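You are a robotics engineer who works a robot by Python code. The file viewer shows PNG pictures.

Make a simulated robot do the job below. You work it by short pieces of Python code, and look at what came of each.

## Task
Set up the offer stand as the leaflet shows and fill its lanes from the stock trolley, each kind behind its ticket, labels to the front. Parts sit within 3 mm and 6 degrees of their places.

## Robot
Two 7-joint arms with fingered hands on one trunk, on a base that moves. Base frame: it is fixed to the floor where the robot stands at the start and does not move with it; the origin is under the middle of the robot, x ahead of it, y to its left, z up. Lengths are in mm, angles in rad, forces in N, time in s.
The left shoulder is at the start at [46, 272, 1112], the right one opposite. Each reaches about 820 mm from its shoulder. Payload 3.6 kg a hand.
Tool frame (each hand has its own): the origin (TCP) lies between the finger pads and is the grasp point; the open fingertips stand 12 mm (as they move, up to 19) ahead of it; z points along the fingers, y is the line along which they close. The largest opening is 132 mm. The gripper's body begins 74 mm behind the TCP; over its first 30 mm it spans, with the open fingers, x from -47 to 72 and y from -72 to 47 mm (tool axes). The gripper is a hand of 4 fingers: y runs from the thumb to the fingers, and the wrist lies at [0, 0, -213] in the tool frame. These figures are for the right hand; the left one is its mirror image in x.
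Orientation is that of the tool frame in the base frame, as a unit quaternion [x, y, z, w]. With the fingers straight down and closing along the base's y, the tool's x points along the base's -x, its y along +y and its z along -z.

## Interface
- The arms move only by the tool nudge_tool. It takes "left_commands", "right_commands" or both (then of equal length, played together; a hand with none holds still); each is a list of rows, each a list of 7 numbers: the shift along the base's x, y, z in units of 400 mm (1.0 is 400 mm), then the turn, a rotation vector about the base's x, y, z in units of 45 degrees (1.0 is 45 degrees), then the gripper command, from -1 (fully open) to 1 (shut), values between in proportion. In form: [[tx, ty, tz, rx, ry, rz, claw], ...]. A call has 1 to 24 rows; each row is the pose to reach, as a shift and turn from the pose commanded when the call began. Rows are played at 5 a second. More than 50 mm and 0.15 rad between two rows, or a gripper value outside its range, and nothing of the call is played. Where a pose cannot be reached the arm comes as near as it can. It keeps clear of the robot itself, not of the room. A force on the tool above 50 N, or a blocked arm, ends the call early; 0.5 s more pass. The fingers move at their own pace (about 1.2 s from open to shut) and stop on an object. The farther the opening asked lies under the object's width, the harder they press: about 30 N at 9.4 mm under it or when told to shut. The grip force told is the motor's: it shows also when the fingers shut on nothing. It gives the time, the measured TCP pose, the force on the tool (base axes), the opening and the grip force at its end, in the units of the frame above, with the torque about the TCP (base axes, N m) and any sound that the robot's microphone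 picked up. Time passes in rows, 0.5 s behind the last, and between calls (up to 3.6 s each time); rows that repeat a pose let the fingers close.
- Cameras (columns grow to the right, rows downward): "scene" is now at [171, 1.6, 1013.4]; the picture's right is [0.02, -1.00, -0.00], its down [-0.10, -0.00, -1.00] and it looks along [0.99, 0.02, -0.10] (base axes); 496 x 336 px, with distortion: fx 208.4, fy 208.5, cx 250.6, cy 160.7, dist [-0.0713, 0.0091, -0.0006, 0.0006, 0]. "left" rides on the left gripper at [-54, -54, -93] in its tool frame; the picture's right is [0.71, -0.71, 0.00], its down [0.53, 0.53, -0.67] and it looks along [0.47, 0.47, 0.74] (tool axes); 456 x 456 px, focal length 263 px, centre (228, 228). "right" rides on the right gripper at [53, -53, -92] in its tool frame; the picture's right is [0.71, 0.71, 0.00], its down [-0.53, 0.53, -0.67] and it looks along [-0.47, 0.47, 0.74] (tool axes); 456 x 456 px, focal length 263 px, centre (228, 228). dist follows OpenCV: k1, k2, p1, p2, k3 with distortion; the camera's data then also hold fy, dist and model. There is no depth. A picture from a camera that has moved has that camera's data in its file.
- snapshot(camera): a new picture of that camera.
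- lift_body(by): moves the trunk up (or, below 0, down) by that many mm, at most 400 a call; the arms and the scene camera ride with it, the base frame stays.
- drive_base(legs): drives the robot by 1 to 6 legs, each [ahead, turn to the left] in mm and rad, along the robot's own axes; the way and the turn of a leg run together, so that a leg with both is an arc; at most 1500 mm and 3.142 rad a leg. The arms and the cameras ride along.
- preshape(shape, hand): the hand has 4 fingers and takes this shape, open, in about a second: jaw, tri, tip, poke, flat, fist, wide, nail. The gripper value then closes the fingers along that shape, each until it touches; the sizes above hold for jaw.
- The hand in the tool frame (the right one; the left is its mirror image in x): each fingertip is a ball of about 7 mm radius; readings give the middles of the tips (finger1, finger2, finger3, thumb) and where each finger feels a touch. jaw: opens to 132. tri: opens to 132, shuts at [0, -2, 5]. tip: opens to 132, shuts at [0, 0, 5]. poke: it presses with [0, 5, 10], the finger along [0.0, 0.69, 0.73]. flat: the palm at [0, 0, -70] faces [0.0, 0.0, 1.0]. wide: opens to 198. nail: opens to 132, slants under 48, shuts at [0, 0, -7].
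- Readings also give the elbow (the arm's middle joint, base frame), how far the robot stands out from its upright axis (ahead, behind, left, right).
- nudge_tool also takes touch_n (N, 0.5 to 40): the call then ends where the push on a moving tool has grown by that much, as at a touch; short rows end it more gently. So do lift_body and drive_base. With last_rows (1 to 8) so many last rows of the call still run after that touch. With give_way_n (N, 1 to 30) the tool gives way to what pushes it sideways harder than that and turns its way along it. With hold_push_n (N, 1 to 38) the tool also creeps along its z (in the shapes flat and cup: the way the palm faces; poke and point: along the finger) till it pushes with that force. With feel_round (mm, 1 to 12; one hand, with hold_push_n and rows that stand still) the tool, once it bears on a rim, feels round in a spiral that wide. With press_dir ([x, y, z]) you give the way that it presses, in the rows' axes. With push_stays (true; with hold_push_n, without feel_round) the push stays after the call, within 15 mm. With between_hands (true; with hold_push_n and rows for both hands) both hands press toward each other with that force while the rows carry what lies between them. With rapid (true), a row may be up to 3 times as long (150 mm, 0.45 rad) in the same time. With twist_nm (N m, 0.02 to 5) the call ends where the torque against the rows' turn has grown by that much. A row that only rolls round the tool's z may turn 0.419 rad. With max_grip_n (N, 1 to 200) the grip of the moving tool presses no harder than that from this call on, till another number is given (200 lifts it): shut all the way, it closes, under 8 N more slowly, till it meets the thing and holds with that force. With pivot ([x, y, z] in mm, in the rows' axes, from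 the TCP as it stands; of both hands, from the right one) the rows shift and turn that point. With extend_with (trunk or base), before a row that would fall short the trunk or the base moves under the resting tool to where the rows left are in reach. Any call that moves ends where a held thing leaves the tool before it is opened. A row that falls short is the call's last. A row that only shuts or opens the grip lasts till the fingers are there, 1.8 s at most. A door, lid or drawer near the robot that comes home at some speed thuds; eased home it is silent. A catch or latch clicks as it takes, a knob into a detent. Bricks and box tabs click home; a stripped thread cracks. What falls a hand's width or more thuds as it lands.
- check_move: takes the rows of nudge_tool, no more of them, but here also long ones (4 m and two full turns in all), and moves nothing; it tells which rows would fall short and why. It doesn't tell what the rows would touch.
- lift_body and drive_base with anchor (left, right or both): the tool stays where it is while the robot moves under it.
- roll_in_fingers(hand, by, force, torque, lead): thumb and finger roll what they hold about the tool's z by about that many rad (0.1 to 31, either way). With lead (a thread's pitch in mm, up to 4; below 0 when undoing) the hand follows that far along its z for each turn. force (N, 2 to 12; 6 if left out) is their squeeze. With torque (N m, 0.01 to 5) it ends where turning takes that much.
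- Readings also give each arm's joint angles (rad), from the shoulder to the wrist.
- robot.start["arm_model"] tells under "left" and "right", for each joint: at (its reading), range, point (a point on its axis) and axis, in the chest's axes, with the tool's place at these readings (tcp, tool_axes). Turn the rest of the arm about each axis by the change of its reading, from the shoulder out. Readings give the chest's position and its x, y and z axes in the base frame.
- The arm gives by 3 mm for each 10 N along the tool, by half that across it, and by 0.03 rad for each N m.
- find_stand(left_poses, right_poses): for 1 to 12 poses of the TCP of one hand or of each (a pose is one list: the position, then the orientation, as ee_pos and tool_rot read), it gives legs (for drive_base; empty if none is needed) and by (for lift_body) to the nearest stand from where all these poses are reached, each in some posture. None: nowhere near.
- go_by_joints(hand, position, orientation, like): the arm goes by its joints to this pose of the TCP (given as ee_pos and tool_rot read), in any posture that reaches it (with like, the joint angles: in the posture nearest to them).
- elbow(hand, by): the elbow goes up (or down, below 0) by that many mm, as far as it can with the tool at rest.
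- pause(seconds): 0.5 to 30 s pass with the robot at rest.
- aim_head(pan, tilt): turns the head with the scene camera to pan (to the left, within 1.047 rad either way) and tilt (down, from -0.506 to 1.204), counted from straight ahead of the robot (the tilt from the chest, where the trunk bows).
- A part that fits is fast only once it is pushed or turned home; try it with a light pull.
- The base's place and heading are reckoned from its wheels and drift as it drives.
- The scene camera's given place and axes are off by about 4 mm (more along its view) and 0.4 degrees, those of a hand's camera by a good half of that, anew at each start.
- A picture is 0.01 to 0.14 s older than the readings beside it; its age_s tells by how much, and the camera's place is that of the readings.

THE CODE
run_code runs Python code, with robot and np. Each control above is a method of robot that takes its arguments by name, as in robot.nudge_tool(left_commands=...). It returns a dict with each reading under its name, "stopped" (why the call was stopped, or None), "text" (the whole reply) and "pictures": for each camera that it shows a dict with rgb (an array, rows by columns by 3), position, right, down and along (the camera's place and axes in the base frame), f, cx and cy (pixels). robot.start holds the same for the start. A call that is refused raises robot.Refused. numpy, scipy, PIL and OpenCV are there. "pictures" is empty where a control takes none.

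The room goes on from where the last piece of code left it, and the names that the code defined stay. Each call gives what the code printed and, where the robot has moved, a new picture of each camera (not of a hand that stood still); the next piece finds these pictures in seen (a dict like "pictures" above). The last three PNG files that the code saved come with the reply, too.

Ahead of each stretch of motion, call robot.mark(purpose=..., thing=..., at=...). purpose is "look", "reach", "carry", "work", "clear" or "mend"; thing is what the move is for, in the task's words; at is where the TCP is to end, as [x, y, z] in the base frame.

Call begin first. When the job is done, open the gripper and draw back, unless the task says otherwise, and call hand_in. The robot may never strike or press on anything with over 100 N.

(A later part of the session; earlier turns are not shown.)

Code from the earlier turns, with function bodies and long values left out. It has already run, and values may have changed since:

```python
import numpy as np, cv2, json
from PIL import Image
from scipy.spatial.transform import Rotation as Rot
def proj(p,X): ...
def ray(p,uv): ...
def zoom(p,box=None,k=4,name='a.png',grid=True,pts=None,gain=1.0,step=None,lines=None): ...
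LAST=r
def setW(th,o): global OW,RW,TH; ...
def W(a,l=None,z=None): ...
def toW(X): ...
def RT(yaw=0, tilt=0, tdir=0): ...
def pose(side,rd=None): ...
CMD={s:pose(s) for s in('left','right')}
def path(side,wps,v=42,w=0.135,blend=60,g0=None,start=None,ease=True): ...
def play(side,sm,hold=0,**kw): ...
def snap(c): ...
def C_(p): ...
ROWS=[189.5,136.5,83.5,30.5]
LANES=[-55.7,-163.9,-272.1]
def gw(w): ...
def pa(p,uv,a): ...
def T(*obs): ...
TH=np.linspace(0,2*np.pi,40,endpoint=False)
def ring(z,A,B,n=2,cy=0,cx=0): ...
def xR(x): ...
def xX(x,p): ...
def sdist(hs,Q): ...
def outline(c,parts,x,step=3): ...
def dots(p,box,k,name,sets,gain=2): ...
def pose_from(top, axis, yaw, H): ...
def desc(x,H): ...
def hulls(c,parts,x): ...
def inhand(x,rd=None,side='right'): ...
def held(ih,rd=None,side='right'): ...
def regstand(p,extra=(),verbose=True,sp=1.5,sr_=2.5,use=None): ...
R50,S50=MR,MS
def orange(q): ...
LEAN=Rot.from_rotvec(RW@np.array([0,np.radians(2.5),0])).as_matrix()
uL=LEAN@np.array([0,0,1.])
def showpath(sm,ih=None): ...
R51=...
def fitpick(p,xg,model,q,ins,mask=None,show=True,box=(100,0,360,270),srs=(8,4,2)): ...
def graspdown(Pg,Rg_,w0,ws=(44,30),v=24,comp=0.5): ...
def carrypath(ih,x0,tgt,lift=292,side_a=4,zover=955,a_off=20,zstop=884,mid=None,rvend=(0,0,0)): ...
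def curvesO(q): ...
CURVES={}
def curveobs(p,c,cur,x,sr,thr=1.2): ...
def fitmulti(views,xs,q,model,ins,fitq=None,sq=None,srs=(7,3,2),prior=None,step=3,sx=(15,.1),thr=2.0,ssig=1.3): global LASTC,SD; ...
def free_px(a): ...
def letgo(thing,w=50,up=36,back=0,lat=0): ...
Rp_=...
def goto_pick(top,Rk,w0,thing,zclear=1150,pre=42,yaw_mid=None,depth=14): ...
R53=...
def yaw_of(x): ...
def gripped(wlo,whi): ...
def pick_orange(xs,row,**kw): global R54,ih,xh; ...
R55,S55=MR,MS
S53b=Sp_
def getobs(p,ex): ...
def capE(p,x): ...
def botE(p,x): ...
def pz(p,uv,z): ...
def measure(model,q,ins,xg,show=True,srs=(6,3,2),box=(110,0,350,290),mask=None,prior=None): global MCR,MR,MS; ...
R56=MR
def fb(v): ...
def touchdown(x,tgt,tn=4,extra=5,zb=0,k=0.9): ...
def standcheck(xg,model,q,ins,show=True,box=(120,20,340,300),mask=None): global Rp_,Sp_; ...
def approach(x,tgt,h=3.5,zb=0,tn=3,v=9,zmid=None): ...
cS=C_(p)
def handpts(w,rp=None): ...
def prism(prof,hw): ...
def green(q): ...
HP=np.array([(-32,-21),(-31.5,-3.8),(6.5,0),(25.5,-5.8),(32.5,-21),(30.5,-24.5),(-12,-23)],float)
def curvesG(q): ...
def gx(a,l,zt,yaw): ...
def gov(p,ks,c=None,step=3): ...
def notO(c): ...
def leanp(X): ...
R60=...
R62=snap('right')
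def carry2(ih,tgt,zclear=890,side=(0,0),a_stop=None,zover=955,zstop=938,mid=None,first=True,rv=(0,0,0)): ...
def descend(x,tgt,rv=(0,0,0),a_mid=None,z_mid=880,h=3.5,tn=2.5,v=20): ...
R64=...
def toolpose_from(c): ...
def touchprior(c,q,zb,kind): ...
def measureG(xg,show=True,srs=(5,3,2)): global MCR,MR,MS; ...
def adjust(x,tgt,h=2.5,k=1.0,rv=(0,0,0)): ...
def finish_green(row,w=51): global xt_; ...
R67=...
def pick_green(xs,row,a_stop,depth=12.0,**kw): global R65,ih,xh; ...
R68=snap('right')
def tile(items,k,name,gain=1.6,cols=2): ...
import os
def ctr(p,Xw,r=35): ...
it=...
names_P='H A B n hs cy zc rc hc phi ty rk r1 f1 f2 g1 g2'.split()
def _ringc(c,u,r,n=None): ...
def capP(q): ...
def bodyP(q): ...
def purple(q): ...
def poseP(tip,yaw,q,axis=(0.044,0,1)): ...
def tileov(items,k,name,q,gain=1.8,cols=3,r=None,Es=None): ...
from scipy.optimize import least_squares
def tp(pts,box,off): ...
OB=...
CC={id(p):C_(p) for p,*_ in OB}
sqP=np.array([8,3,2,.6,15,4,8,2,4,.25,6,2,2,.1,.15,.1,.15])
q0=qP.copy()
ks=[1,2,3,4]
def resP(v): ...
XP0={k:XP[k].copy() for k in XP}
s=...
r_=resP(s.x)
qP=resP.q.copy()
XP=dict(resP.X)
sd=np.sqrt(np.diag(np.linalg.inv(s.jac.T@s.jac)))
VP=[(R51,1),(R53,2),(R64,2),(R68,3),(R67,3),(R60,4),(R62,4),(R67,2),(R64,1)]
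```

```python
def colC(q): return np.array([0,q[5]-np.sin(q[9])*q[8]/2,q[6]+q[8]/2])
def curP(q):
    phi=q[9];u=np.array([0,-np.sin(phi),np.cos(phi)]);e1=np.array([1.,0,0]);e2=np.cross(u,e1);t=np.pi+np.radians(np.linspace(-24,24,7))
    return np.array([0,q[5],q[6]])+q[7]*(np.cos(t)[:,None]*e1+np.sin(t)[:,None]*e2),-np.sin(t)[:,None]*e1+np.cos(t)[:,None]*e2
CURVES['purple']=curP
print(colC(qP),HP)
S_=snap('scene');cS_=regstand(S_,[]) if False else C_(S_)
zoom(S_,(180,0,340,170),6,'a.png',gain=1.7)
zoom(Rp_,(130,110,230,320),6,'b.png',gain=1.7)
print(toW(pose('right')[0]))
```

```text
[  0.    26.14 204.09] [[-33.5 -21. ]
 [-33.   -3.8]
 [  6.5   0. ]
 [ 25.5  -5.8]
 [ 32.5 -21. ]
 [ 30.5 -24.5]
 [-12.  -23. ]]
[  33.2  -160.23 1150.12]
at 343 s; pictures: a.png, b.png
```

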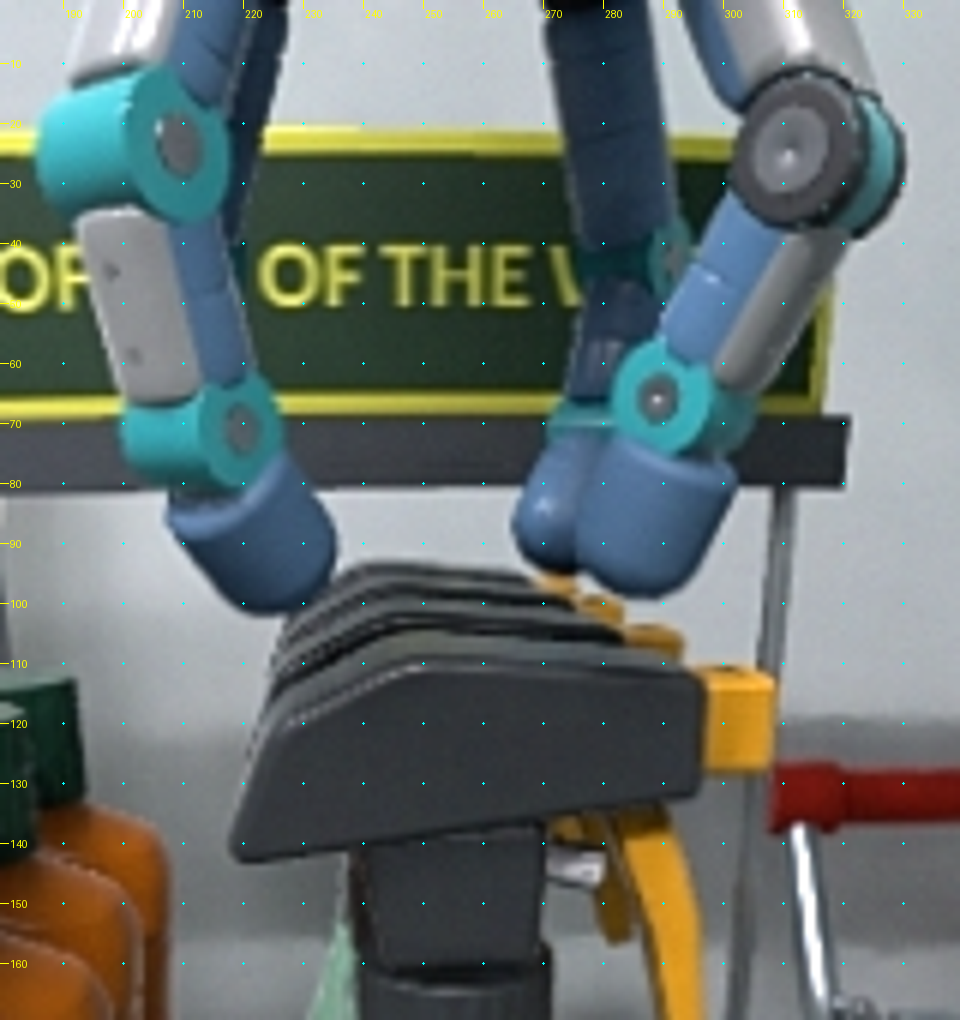

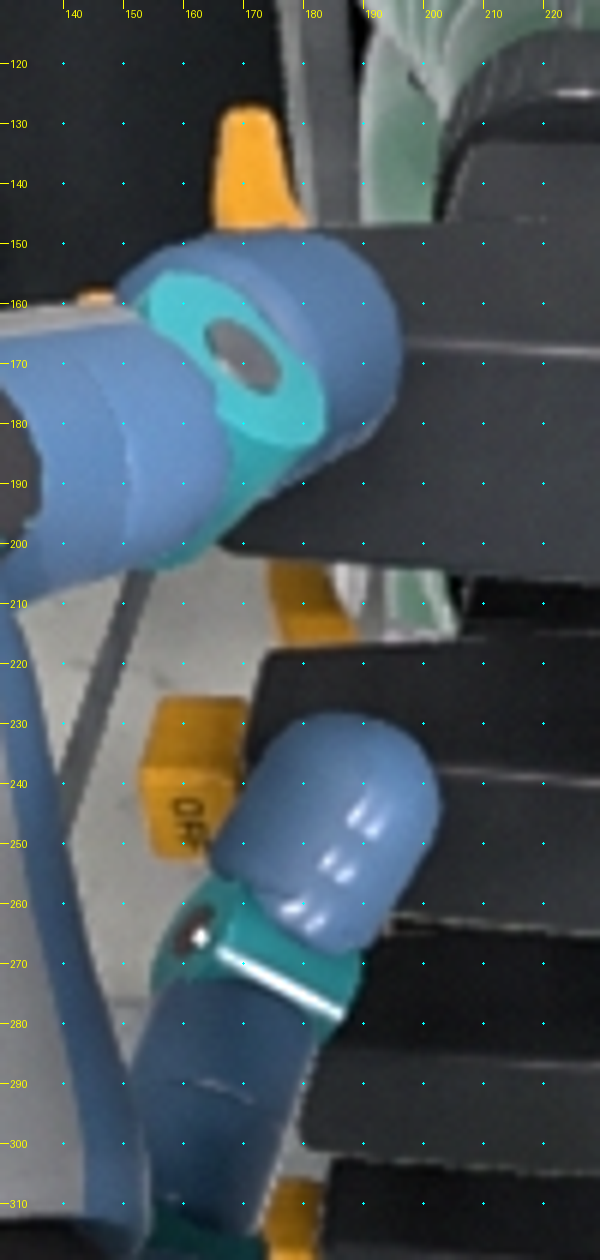

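```python
print('nozzle',pa(cS_,(308,112),25),pa(cS_,(308,128),25),'knuckles',pa(cS_,(185.5,26),5),pa(cS_,(330,26),5))
def tcpP(x,dz=5.5): return xX(x,colC(qP))+dz*uL
x=XP[1];Rk=LEAN@RT(45+yaw_of(x))
ok=goto_pick(tcpP(x),Rk,56,'purple bottle',zclear=1165,pre=42,depth=0)
R69=snap('right')
xs=fitpick(R69,x,purple,qP,None,srs=(6,3,2))
```

```text
nozzle [  25.   -208.76 1123.32] [  25.   -210.2  1108.65] knuckles [   5.   -111.01 1186.13] [   5.   -212.36 1187.93]
[(35, -179, 1156), (43, -216, 1161), (53, -247, 1156), (64, -277, 1148), (76, -308, 1140), (87, -339, 1131), (98, -369, 1122), (110, -397, 1110), (121, -423, 1095), (137, -455, 1069), (153, -484, 1036), (169, -510, 1000), (184, -534, 963), (192, -548, 925), (193, -552, 888), (191, -552, 851), (190, -552, 832)]
17 rows: every row is in reach
right t 347.3 W [ 190.36 -552.59  828.92] err [ 0.07 -0.6  -3.24] rot [-0.003, 0.001, 0.001] F [ 0.03  0.73 -0.6 ] T [0.0, 0.0, 0.01] w 56.7 gf 0.1 stop None
   q [1.101, 0.929, -1.524, 1.042, 1.667, -1.107, 1.148] elbow [ -48.97 -604.02 1180.92]
   ! right joints allow a turn about the tool's z of: [1.92, -4.014]
bottom [ 156.9 -555.   583.6] top [ 164.9 -552.4  822. ] lean(a,l) [1.91 0.63] yaw -92.9 [(103, 0.48)] [0.2 0.2 0.4 0.1 0.2 0.7]
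at 347 s; pictures: scene, right, a.png
```

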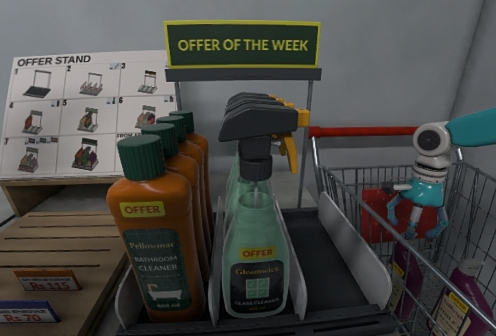

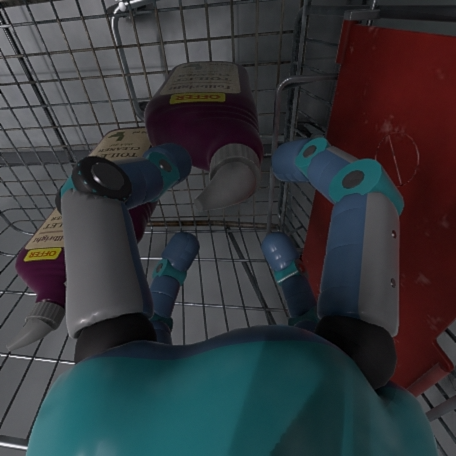

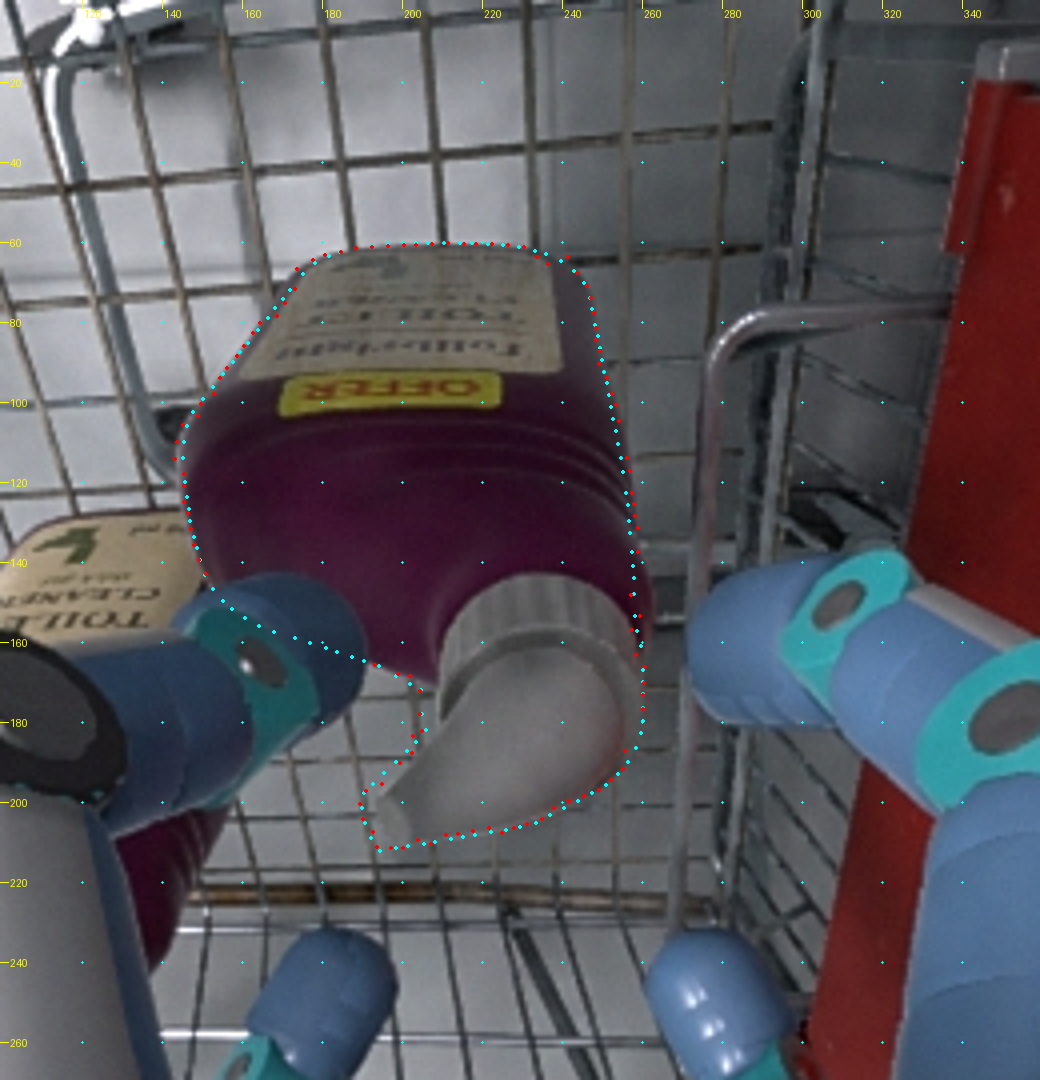

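```python
names_P='H A B n hs cy zc rc hc phi ty rk r1 f1 f2 g1 g2 rn y1 y2 r2 f3 g3'.split()
qP=np.r_[qP[:17],15.5,-3,-10,8.5,.12,.35];qP[11]=13.5;qP[12]=12.3;qP[9]=0.03
def capP(q):
    H,A,B,n,hs,cy,zc,rc,hc,phi,ty,rk,r1=q[:13];y1,y2,r2=q[18:21]
    u=np.array([0,-np.sin(phi),np.cos(phi)]);c0=np.array([0,cy,zc]);c1=c0+hc*u;Z=np.array([0,0,1.]);h=H-c1[2]
    R_=[_ringc(c1,u,rk),_ringc(c1+[0,y1,.33*h],Z,r1),_ringc(c1+[0,y2,.66*h],Z,r2),_ringc([0,ty,H-1.5],np.array([0,-.5,.866]),3.6)]
    return [np.r_[_ringc(c0,u,rc),_ringc(c1,u,rc)]]+[np.r_[a,b] for a,b in zip(R_[:-1],R_[1:])]
def bodyP(q):
    H,A,B,n,hs,cy,zc,rc,hc,phi,ty,rk,r1,f1,f2,g1,g2,rn=q[:18];f3,g3=q[21:23]
    R_=[ring(0,A-3,B-3,n),ring(5,A,B,n),ring(hs,A,B,n)]
    for u,f,g in((.25,f1,g1),(.55,f2,g2),(.85,f3,g3),(1,0,0)):
        ylo=(cy-rn)+(-A-(cy-rn))*f;yhi=(cy+rn)+3*(g-f) +(A-(cy+rn))*f
        R_.append(ring(hs+(zc-hs)*u,(yhi-ylo)/2,rn+(B-rn)*max(f,0)**.7,2+(n-2)*f,cy=(yhi+ylo)/2))
    return [np.r_[a,b] for a,b in zip(R_[:-1],R_[1:])]
OB.append((R69,1,tp([(440,680),(445,630),(480,592),(540,574),(600,590),(635,635),(644,700),(635,755),(580,800),(500,830),(440,838),(390,848),(368,825),(375,795),(410,755),(440,712)],(100,0),(0,0)),
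  tp([(430,682),(380,665),(210,580),(185,520),(176,455),(195,405),(245,340),(300,272),(345,248),(450,243),(540,250),(580,272),(600,345),(622,450),(640,540),(652,600)],(100,0),(0,0)),tp((389,820),(100,0),(0,0))))
CC={id(p):C_(p) for p,*_ in OB}
sqP=np.array([8,3,2,.6,15,4,8,2,4,.1,6,1,2,.1,.15,.4,.4,1.5,3,4,2,.1,.5]);q0=qP.copy();nq=len(q0)
def resP(v):
    q=q0+v[:nq]*sqP;r=[v[:nq]];X={}
    for i,k in enumerate(ks):
        d=v[nq+3*i:nq+3+3*i];a=XP0[k][0]+d[0]*5;l=XP0[k][1]+d[1]*5
        x=pose_from((a,l,588.7-.044*a),(0.044,0,1),(90 if k==4 else -90)+d[2]*3,0);X[k]=x;r.append(d*.3)
    resP.V=[]
    for j,(p,k,cp,bd,tip) in enumerate(OB):
        c=CC[id(p)];x=X[k].copy();d=v[nq+12+5*j:nq+17+5*j];x[:3]+=d[:3]*[2,2.5,1.5];x[3:]=(Rot.from_rotvec([d[3]*.004,d[4]*.004,0])*Rot.from_rotvec(x[3:])).as_rotvec();r.append(d);resP.V.append((p,x))
        r.append(sdist(hulls(c,capP(q),x),cp)/.6)
        if len(bd): r.append(sdist(hulls(c,purple(q),x),bd)/.7)
        if tip is not None: r.append((proj(c,xX(x,[[0,q[10],q[0]-1.5]]))[0]-tip)/.7)
    resP.X=X;resP.q=q
    return np.concatenate(r)
XP0={k:XP[k].copy() for k in XP}
s=least_squares(resP,np.zeros(nq+12+5*len(OB)),loss='soft_l1',f_scale=2,max_nfev=30,jac=lambda v:(lambda r0:np.array([(resP(v+e*.01)-r0)/.01 for e in np.eye(len(v))]).T)(resP(v)))
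r_=resP(s.x);qP=resP.q.copy();XP=dict(resP.X);sd=np.sqrt(np.diag(np.linalg.inv(s.jac.T@s.jac)))
print({n:(float(round(a,2)),float(round(b,2))) for n,a,b in zip(names_P,qP,sd[:nq]*sqP)},np.std(r_));print(s.x[nq+12:].reshape(-1,5).round(1))
for k in XP: print(k,desc(XP[k],qP[0]))
xs=resP.V[-1][1];print(desc(xs,qP[0]),colC(qP),toW(xX(xs,colC(qP))))
tileov(resP.V,3,'a.png',qP,r=110)
```

```text
{'H': (237.2, 1.13), 'A': (44.48, 0.49), 'B': (23.75, 0.51), 'n': (3.03, 0.14), 'hs': (129.97, 2.4), 'cy': (26.12, 0.44), 'zc': (195.79, 1.33), 'rc': (15.35, 0.14), 'hc': (14.85, 0.64), 'phi': (-0.0, 0.02), 'ty': (6.53, 0.42), 'rk': (13.5, 1.0), 'r1': (11.24, 0.5), 'f1': (0.88, 0.01), 'f2': (0.41, 0.03), 'g1': (0.83, 0.26), 'g2': (0.7, 0.26), 'rn': (14.83, 0.77), 'y1': (-1.4, 0.6), 'y2': (-11.2, 0.61), 'r2': (8.03, 0.31), 'f3': (0.04, 0.04), 'g3': (1.28, 0.34)} 1.005960671121969
[[-0.3  0.6  0.9 -1.4 -1.7]
 [-0.  -0.  -0.7 -0.3  0.9]
 [ 0.3 -0.9 -0.   1.1 -0.7]
 [ 0.   0.   0.5  0.  -0.4]
 [-0.3  1.  -0.  -2.5  1. ]
 [ 0.4 -0.6 -0.4  0.5 -0.6]]
1 bottom [ 155.1 -552.8  581.9] top [ 165.5 -552.8  818.8] lean(a,l) [2.52 0.  ] yaw -93.9
2 bottom [  55.3 -616.3  586.3] top [  65.7 -616.3  823.2] lean(a,l) [2.52 0.  ] yaw -88.4
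3 bottom [ -45.2 -710.3  590.7] top [ -34.8 -710.3  827.7] lean(a,l) [2.52 0.  ] yaw -88.9
4 bottom [-148.4 -522.3  595.2] top [-138.  -522.3  832.2] lean(a,l) [2.52 0.  ] yaw 89.4
bottom [ 155.8 -554.3  581.3] top [ 165.7 -554.8  818.3] lean(a,l) [ 2.38 -0.12] yaw -93.9 [  0.    26.16 203.22] [ 190.35 -556.51  783.29]
at 347 s; pictures: a.png
```

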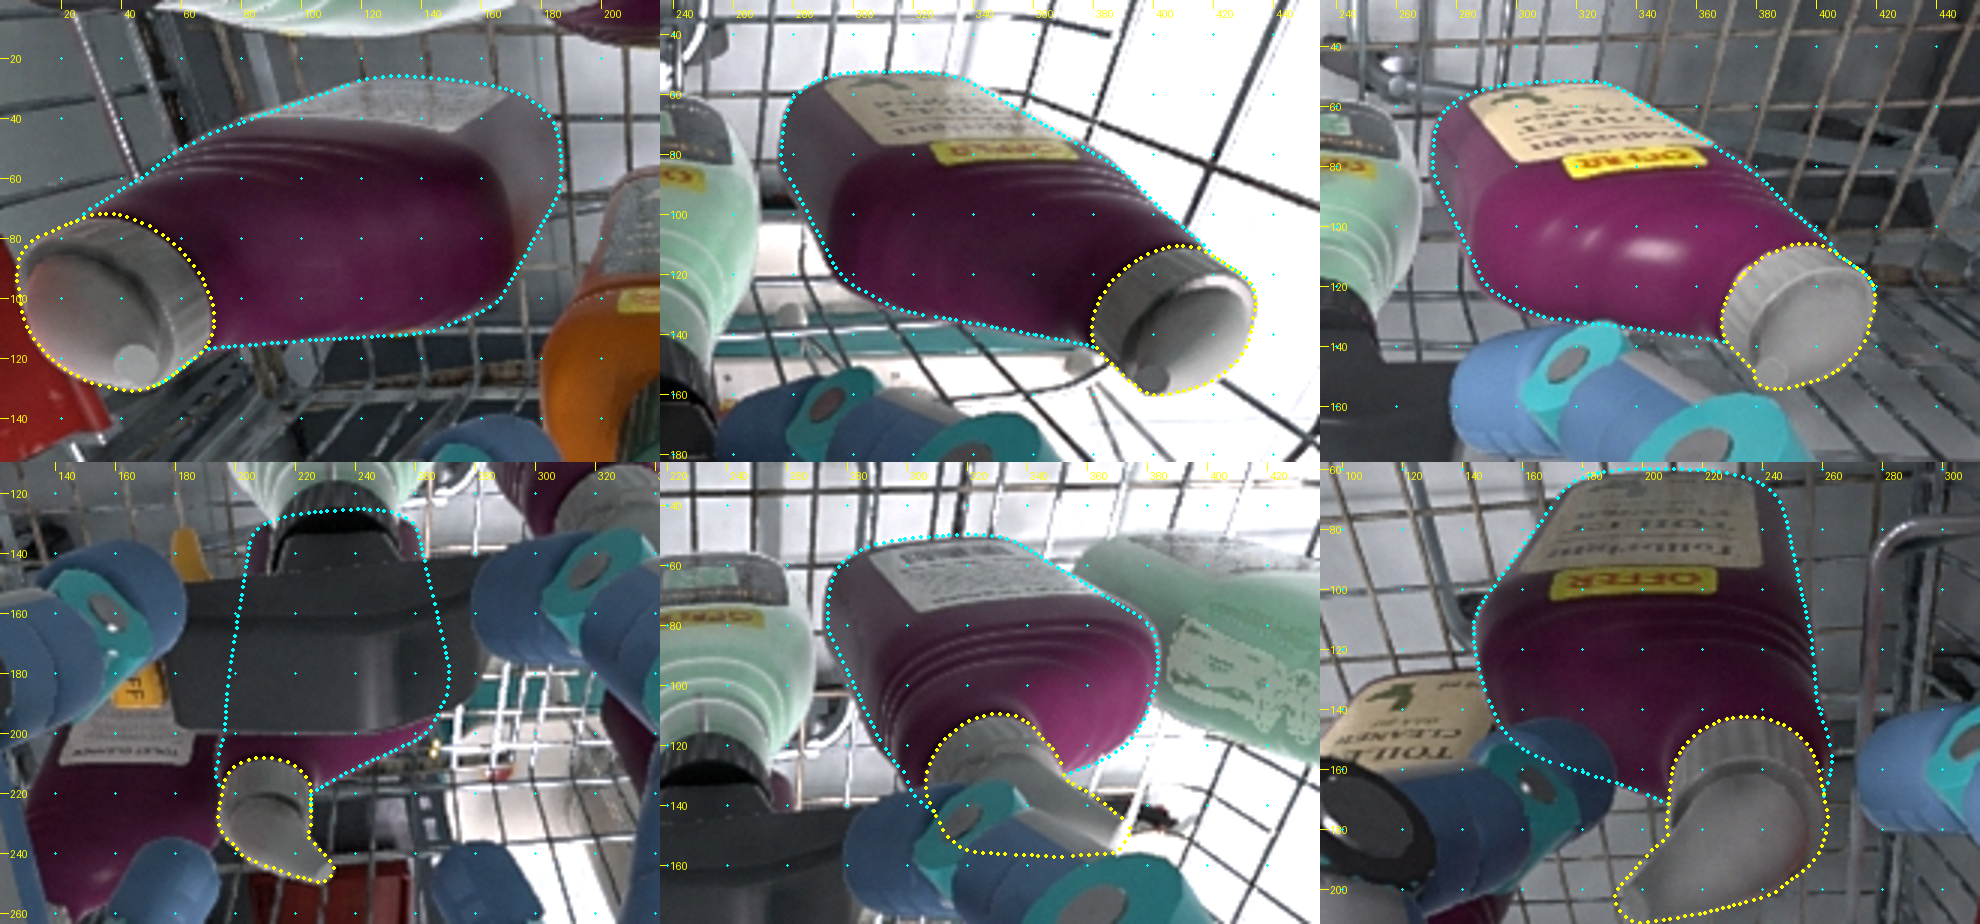

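```python
Pg=tcpP(xs,5.0);Rk=LEAN@RT(45+yaw_of(xs))
err=pose('right')[0]-CMD['right'][0];err[2]=0;Pc=Pg-.5*err
sm=path('right',[(Pc,Rk,gw(50))],v=22)
play('right',sm,hold=1)
R70=snap('right')
xx,_,Es,rs=fitmulti([(R70,C_(R70),0,None)],[xs],qP,capP,None,srs=(6,3,2),prior=lambda X:(X[0][3:]-xs[3:])/.004);print(rs,toW(xX(xx[0],colC(qP))))
dots(R70,(110,40,350,280),4,'a.png',[(outline(C_(R70),capP(qP),xs)[0],'yellow'),(outline(C_(R70),purple(qP),xs)[0],'cyan'),(Es[0],'red')],gain=1.8)
print(LAST['right_fingertips'])
```

```text
right t 348.6 W [ 189.61 -556.13  786.52] err [-0.92  0.08 -1.77] rot [-0.003, 0.003, 0.001] F [-0.19  0.7   0.4 ] T [0.0, 0.0, -0.02] w 49.2 gf 0.1 stop None
   q [1.04, 0.824, -1.531, 0.864, 1.691, -1.049, 1.066] elbow [ -43.92 -580.51 1154.22]
   ! right joints allow a turn about the tool's z of: [1.92, -4.014]
[(61, 0.32)] [ 191.65 -557.21  783.91]
[[31.4, 0.5, 5.3], [-0.4, 30.5, 5.9], [-31.0, 0.9, 4.3], [0.5, -32.3, 4.9]]
at 349 s; pictures: scene, right, a.png
```

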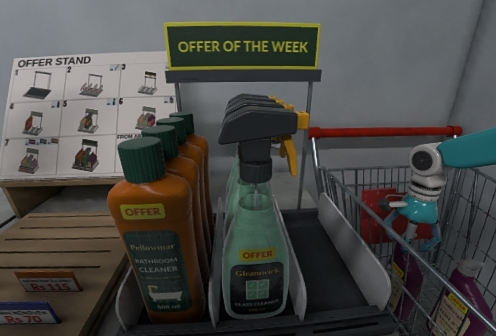

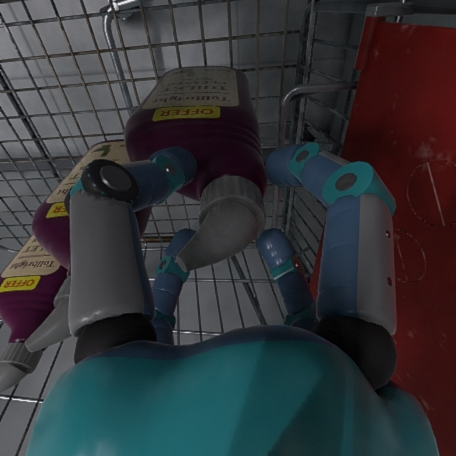

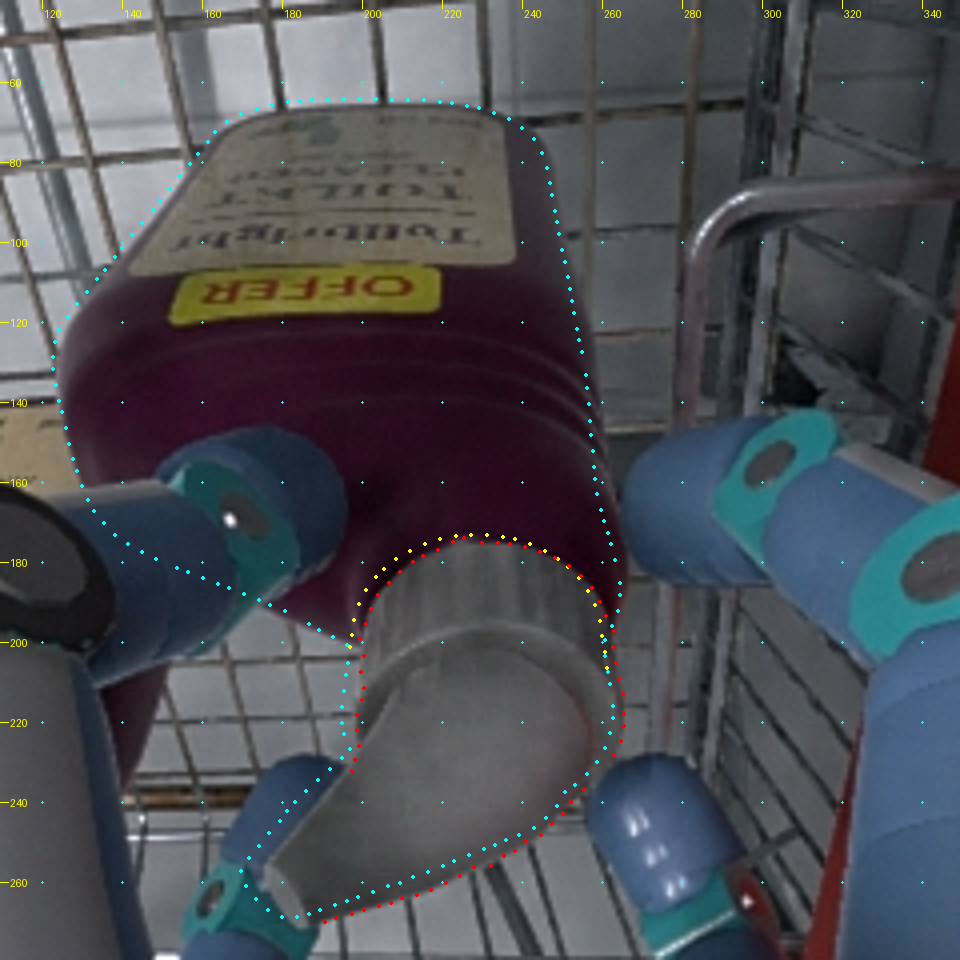

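```python
Pc=CMD['right'][0]+RW@[1.6,-.8,0.5];Rk=CMD['right'][1]
play('right',[(Pc,Rk,gw(38)),(Pc,Rk,gw(24))]+[(Pc,Rk,1.)]*3);print(LAST['right_fingertips'])
R71=snap('right')
def fitP(p,c,xg,srs=(6,3,2),prior=None,show=True,box=(100,20,340,290),name='a.png',gain=1.9):
    xx,_,Es,rs=fitmulti([(p,c,0,None)],[xg],qP,purple,None,srs=srs,prior=prior);x=xx[0];print(desc(x,qP[0]),rs,'collar',toW(xX(x,colC(qP))))
    if show: dots(p,box,4,name,[(outline(c,purple(qP),x)[0],'cyan'),(Es[0],'red')]+[(k[3],'yellow') for k in LASTC],gain=gain)
    return x
xg=xs.copy();xg[:3]+=[1.3,-.7,.6]
xh=fitP(R71,C_(R71),xg);ih=inhand(xh);print(ih[0])
P,R=pose('right');Tb=(P+np.array(LAST['right_touch'])@R.T-W(xh[:3]))@xR(xh);print(Tb,Tb.mean(0))
```

```text
right t 350.7 W [ 192.2  -557.52  786.82] err [ 0.07 -0.51 -1.97] rot [-0.003, 0.003, 0.001] F [-0.13 -0.06 -0.3 ] T [-0.01, -0.04, 0.0] w 34.3 gf 20.8 stop None
   q [1.042, 0.815, -1.527, 0.845, 1.693, -1.054, 1.054] elbow [ -44.8  -579.06 1153.22]
   ! right_touch: [[16.1, -0.5, 2.7], [-0.1, 12.3, 2.2], [-14.7, -1.7, 1.8], [-0.2, -17.4, 3.2]]
   ! right joints allow a turn about the tool's z of: [1.92, -4.014]
[[18.6, -0.1, 2.0], [-0.7, 16.4, 2.3], [-17.0, 0.0, 1.8], [0.7, -21.4, 4.3]]
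bottom [ 161.8 -555.9  583.2] top [ 166.8 -553.8  820.4] lean(a,l) [1.21 0.51] yaw -96.6 [(109, 0.45)] collar [ 192.07 -557.07  785.89]
[-14.26 -15.51 204.76]
[[-11.82  36.7  201.22]
 [  8.78  35.3  201.69]
 [ 10.18  15.14 202.61]
 [-11.11  13.22 201.32]] [ -1.    25.09 201.71]
at 351 s; pictures: scene, right, a.png
```

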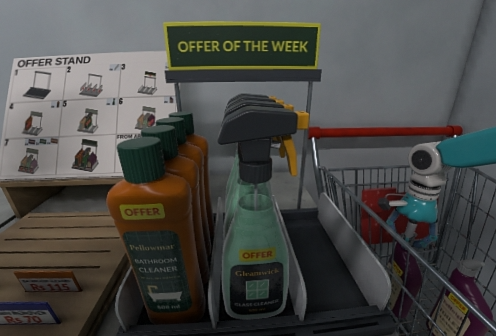

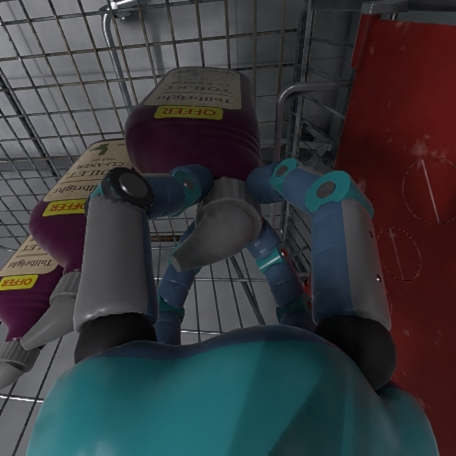

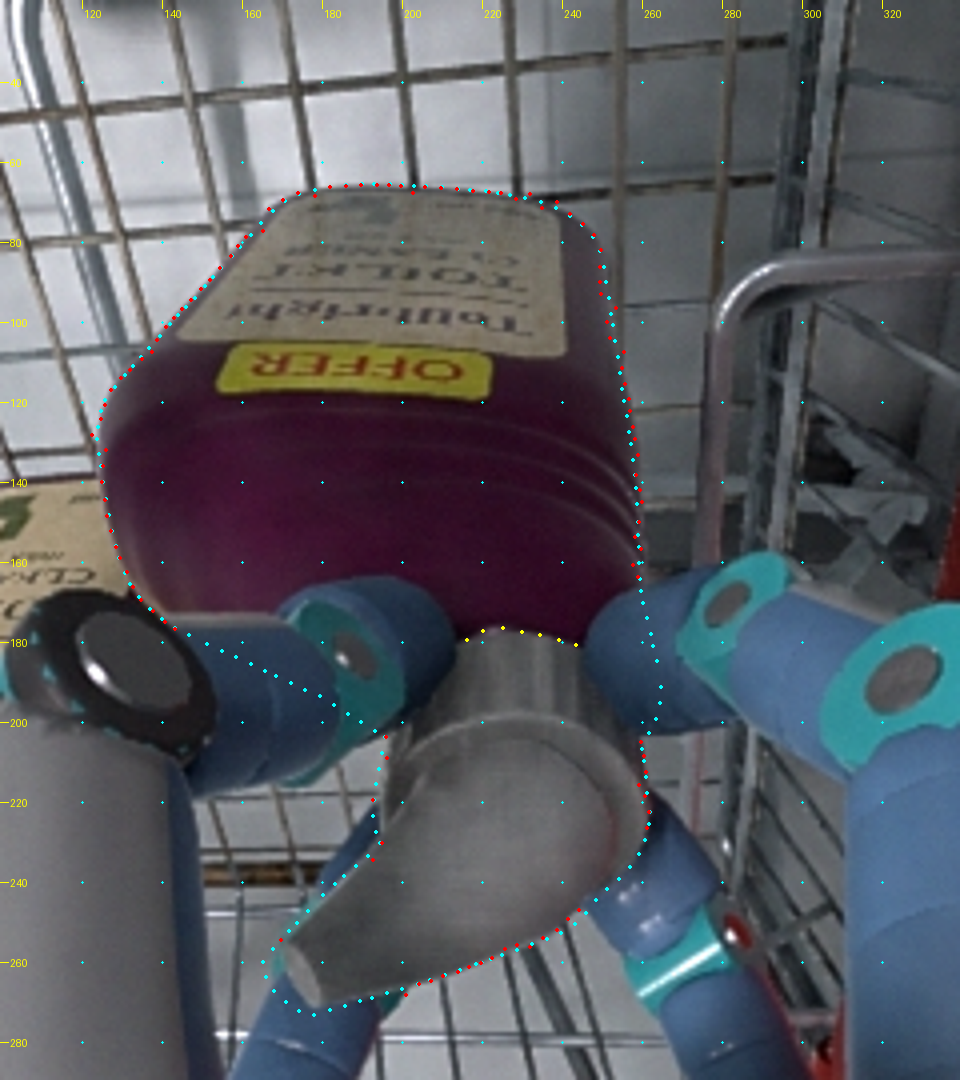

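```python
robot.mark(purpose="carry",thing="purple bottle",at=W(ROWS[0],LANES[2]+26,1060).tolist())
P0,R0=CMD['right']
sm=[(P0+d*uL,R0,1.) for d in (0,3,9,18,28)]
play('right',sm);print(LAST['right_fingertips'])
R72=snap('right');xh=fitP(R72,C_(R72),held(ih),srs=(14,8,4,2));print(inhand(xh)[0])
P,R=pose('right');Tb=(P+np.array(LAST['right_touch'])@R.T-W(xh[:3]))@xR(xh);print(Tb,Tb.mean(0))
```

```text
right t 352.9 W [ 193.19 -558.69  816.32] err [-0.17 -1.68 -0.45] rot [-0.002, -0.003, 0.003] F [-0.63 -0.63 -5.9 ] T [-0.01, -0.16, 0.0] w 33.7 gf 29.9 stop None
   q [1.079, 0.888, -1.518, 0.958, 1.677, -1.089, 1.108] elbow [ -46.11 -593.48 1171.22]
   ! right_touch: [[15.9, -0.9, 3.6], [0.7, 11.1, 2.2], [-13.4, -1.3, 1.6], [-0.4, -17.4, 3.4]]
   ! right joints allow a turn about the tool's z of: [1.92, -4.014]
[[18.6, -0.1, 2.0], [-0.5, 14.9, 2.2], [-17.0, 0.0, 1.8], [0.7, -21.4, 4.3]]
bottom [ 175.4 -559.8  610.3] top [ 164.3 -551.3  847.1] lean(a,l) [-2.7   2.06] yaw -101.7 [(105, 0.59)] collar [ 191.45 -557.73  814.57]
[ -7.52  -5.71 206.56]
[[-12.66  36.65 200.65]
 [  6.72  37.17 201.71]
 [ 10.52  18.91 203.95]
 [ -9.58  13.77 202.93]] [ -1.25  26.62 202.31]
at 353 s; pictures: scene, right, a.png
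```

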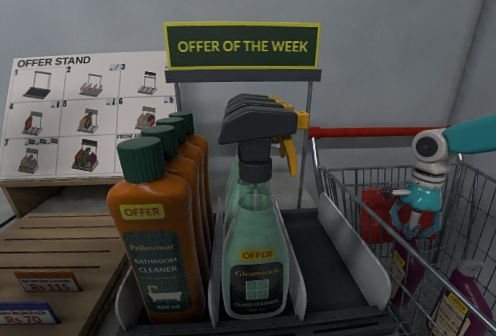

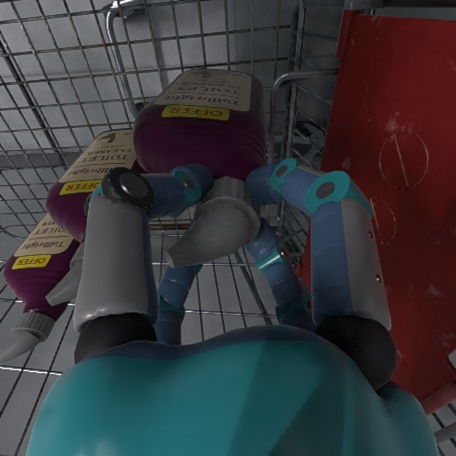

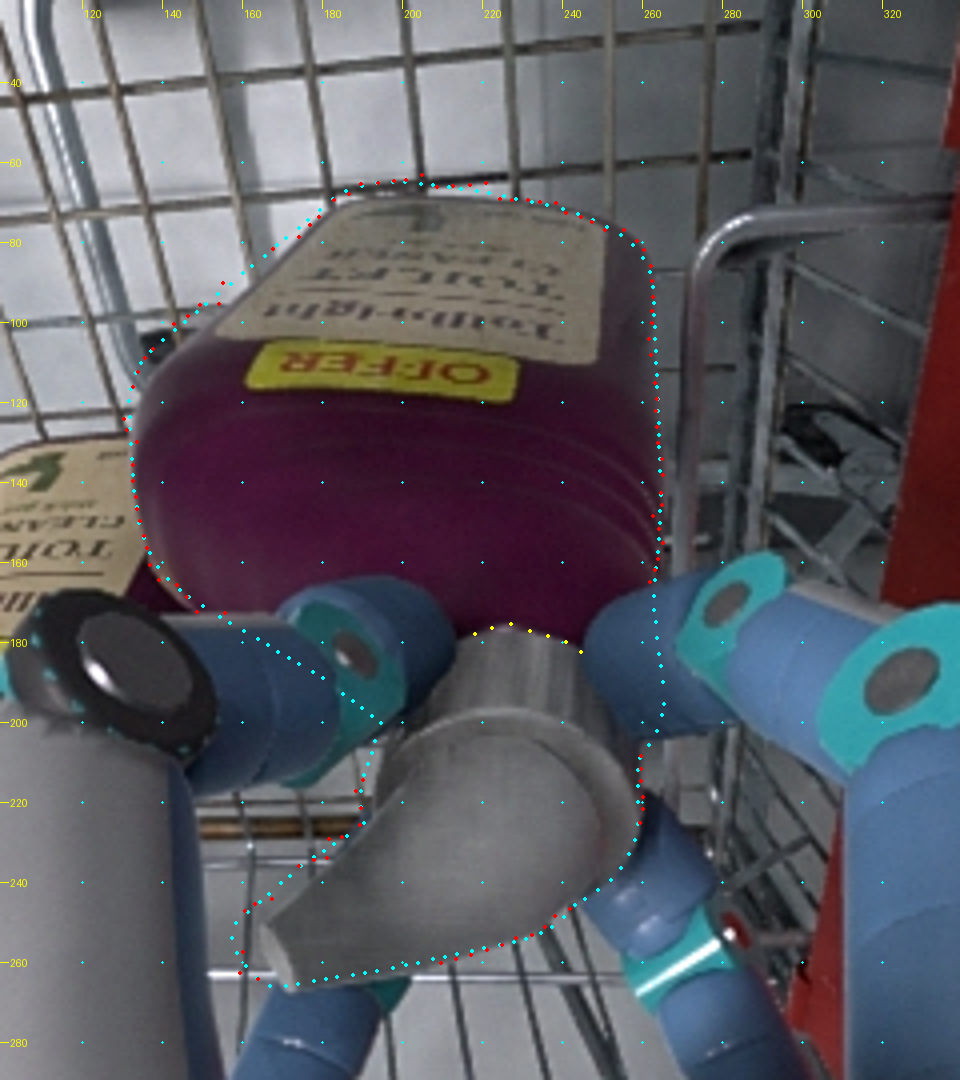

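```python
for k in ('S48','S50','S55','S53b','cS'):
    v=globals()[k];print(k,[kk for kk in v if kk not in('rgb',)][:20])
print(toW(toolpose_from(C_(R55))[0]),toW(toolpose_from(C_(R56))[0]),toW(toolpose_from(C_(R50))[0]))
tile([(S55,(0,0,250,200)),(S53b,(0,0,250,200)),(S50,(60,0,260,160)),(cS,(0,0,250,200))],4,'a.png',gain=1.6);os.remove('t.png')
```

```text
S48 ['position', 'right', 'down', 'along', 'f', 'cx', 'cy', 'fy', 'dist', 'model', 'age_s', 'cam', 'rd', '_g']
S50 ['position', 'right', 'down', 'along', 'f', 'cx', 'cy', 'fy', 'dist', 'model', 'age_s', 'cam', 'rd', '_g']
S55 ['position', 'right', 'down', 'along', 'f', 'cx', 'cy', 'fy', 'dist', 'model', 'age_s', 'cam', 'rd', '_g']
S53b ['position', 'right', 'down', 'along', 'f', 'cx', 'cy', 'fy', 'dist', 'model', 'age_s', 'cam', 'rd', '_g']
cS ['position', 'right', 'down', 'along', 'f', 'cx', 'cy', 'fy', 'dist', 'model', 'age_s', 'cam', 'rd', '_g']
[  60.62  -58.02 1108.1 ] [  80.96  -55.5  1087.7 ] [ 168.43  -58.73 1129.72]
at 353 s; pictures: a.png
```

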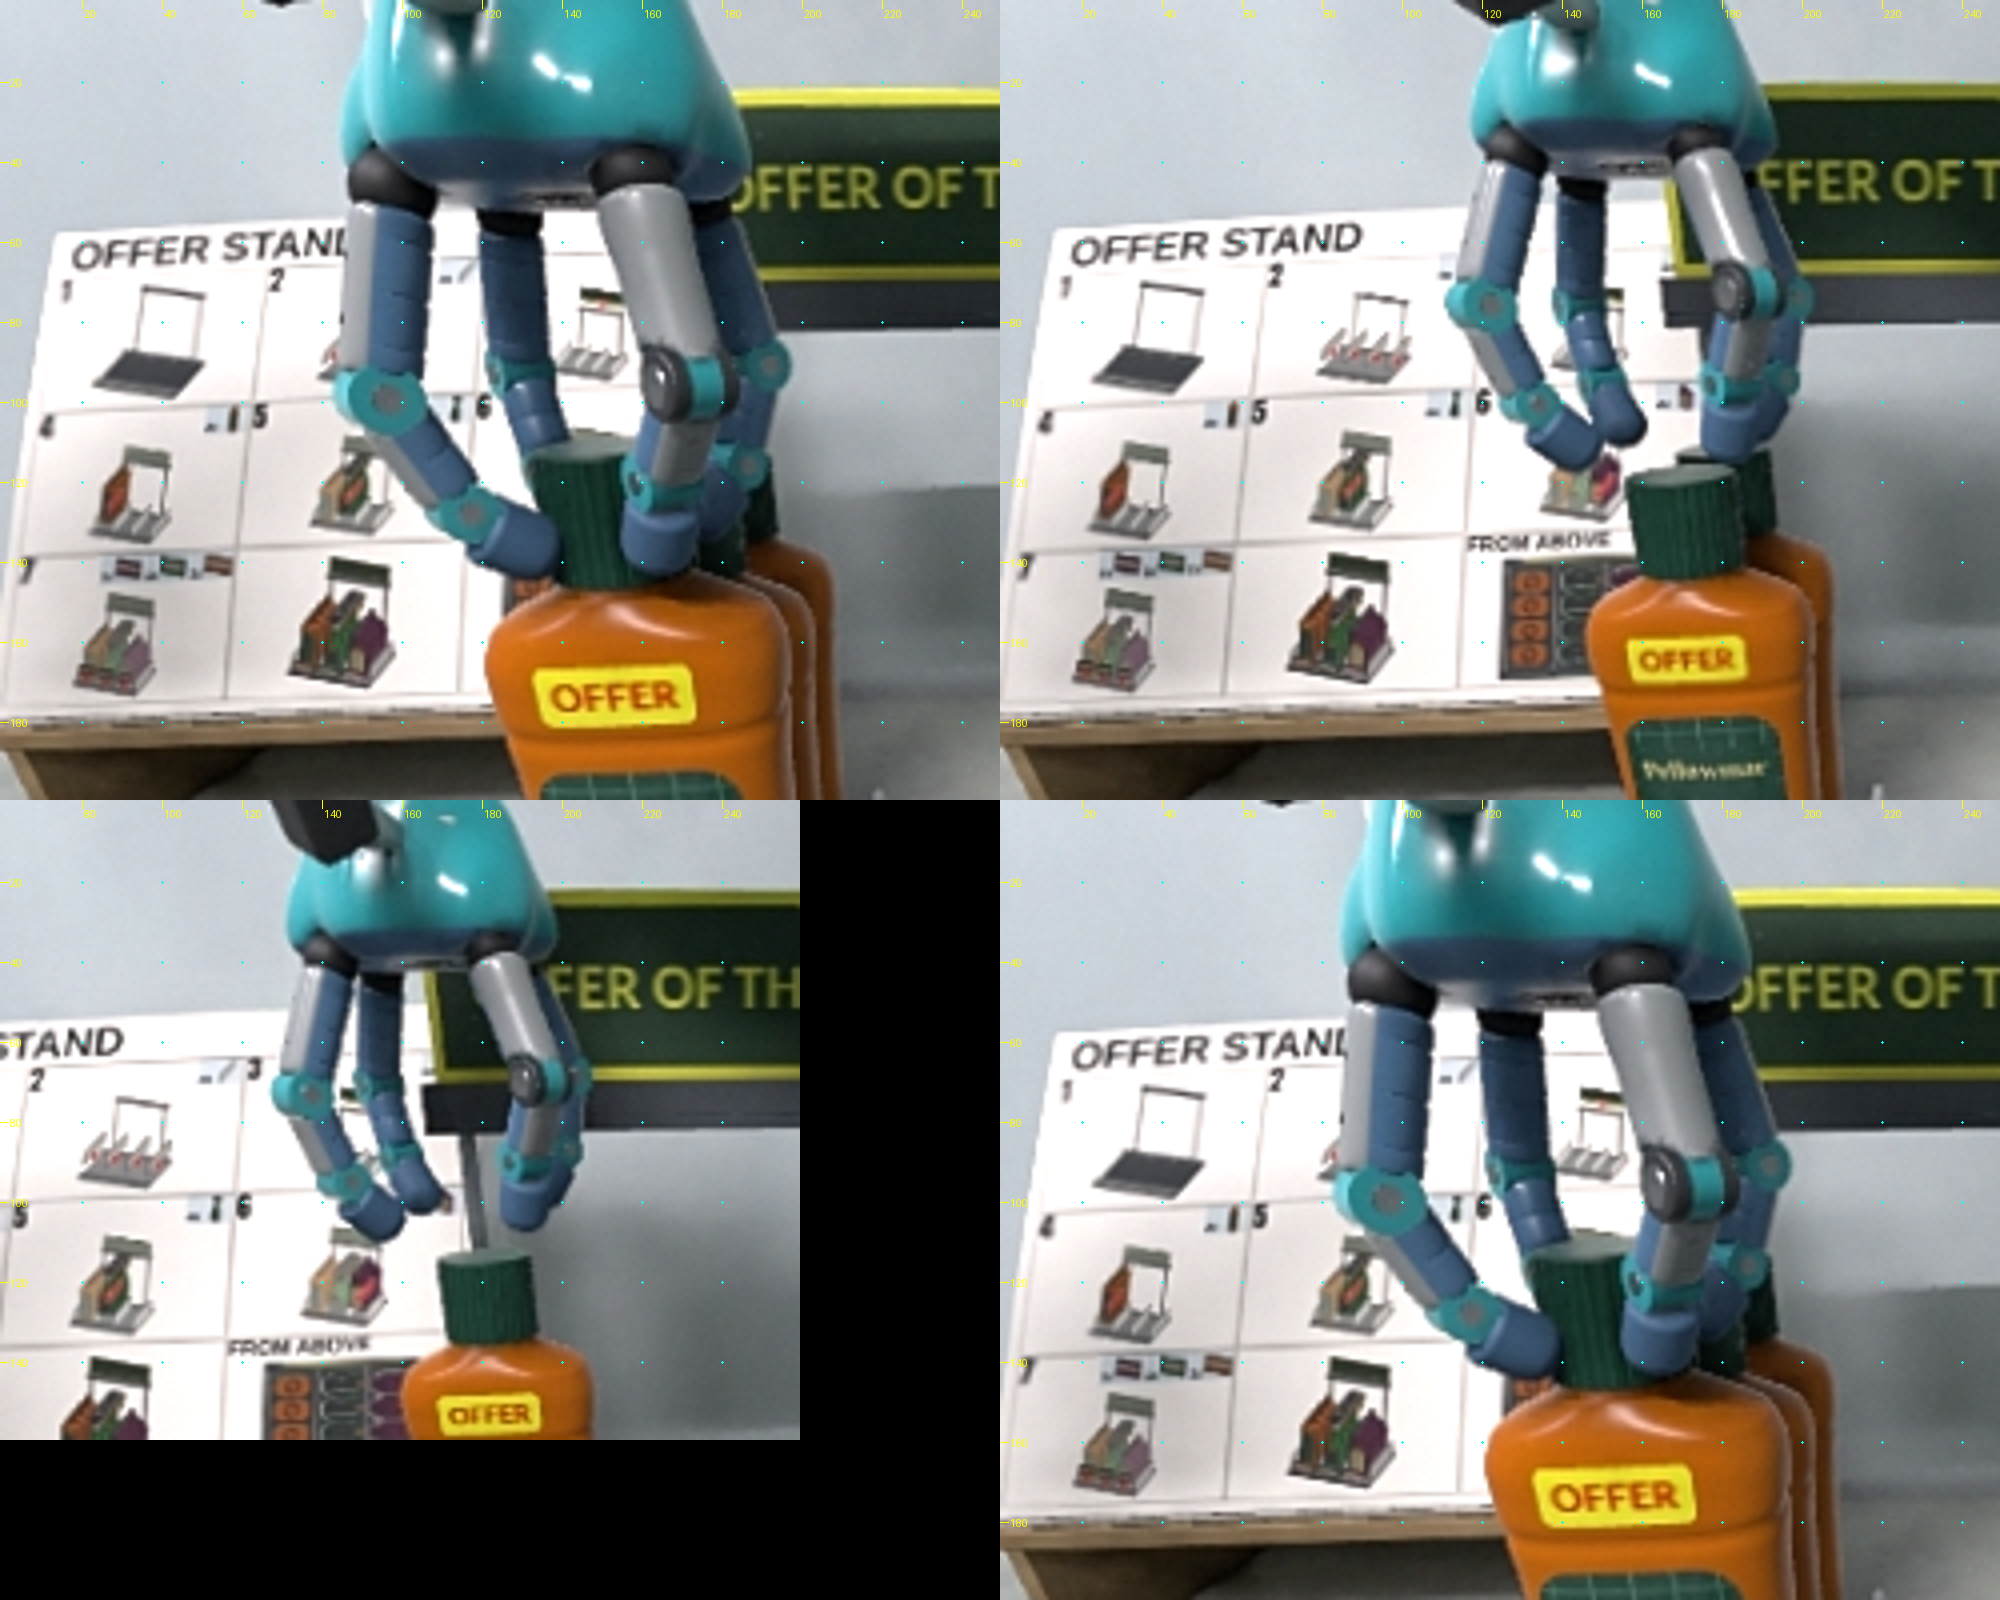

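```python
rd=cS['rd'];Pt,Rt=pose('right',rd);print(toW(Pt),rd['right_grip_width'],rd['right_fingertips'],(RW.T@Rt).round(2))
cc=cS
def inplane(uv,er,toff):
    et=np.cross([0,0,1.],er);o=np.array(cc['position']);d=ray(cc,uv);d=d[1] if isinstance(d,tuple) else d
    ol=Rt.T@(o-Pt);dl=Rt.T@d;s_=np.sign(ol@et)*toff;t=(s_-ol@et)/(dl@et);X=ol+t*dl;return round(X@er,1),round(X[2],1)
er=np.array([1.,0,0]) if (RW.T@Rt)[1,0]>0 and (RW.T@Rt)[0,0]<0 else None
print(er)
for nm,uv,t in(('MCP',(97,45),0),('PIP',(95.3,98.7),8),('PIPtop',(95.3,91.5),8),('DIP',(116,127),7),('DIPtop',(116,121),7),('tip',(131,136),0)): print(nm,inplane(uv,er,t))
```

```text
[  61.33  -57.57 1107.72] 35.5 [[20.3, 0.2, 3.5], [-0.7, 22.3, 2.6], [-22.2, 0.2, 3.9], [0.2, -20.7, 3.8]] [[-0.7   0.72 -0.  ]
 [ 0.72  0.7  -0.  ]
 [-0.   -0.   -1.  ]]
[1. 0. 0.]
MCP (np.float64(36.3), np.float64(-74.3))
PIP (np.float64(48.1), np.float64(-32.5))
PIPtop (np.float64(46.9), np.float64(-38.1))
DIP (np.float64(37.1), np.float64(-6.6))
DIPtop (np.float64(36.0), np.float64(-11.8))
tip (np.float64(23.8), np.float64(5.9))
at 353 s; pictures: none, as the robot has not moved
```

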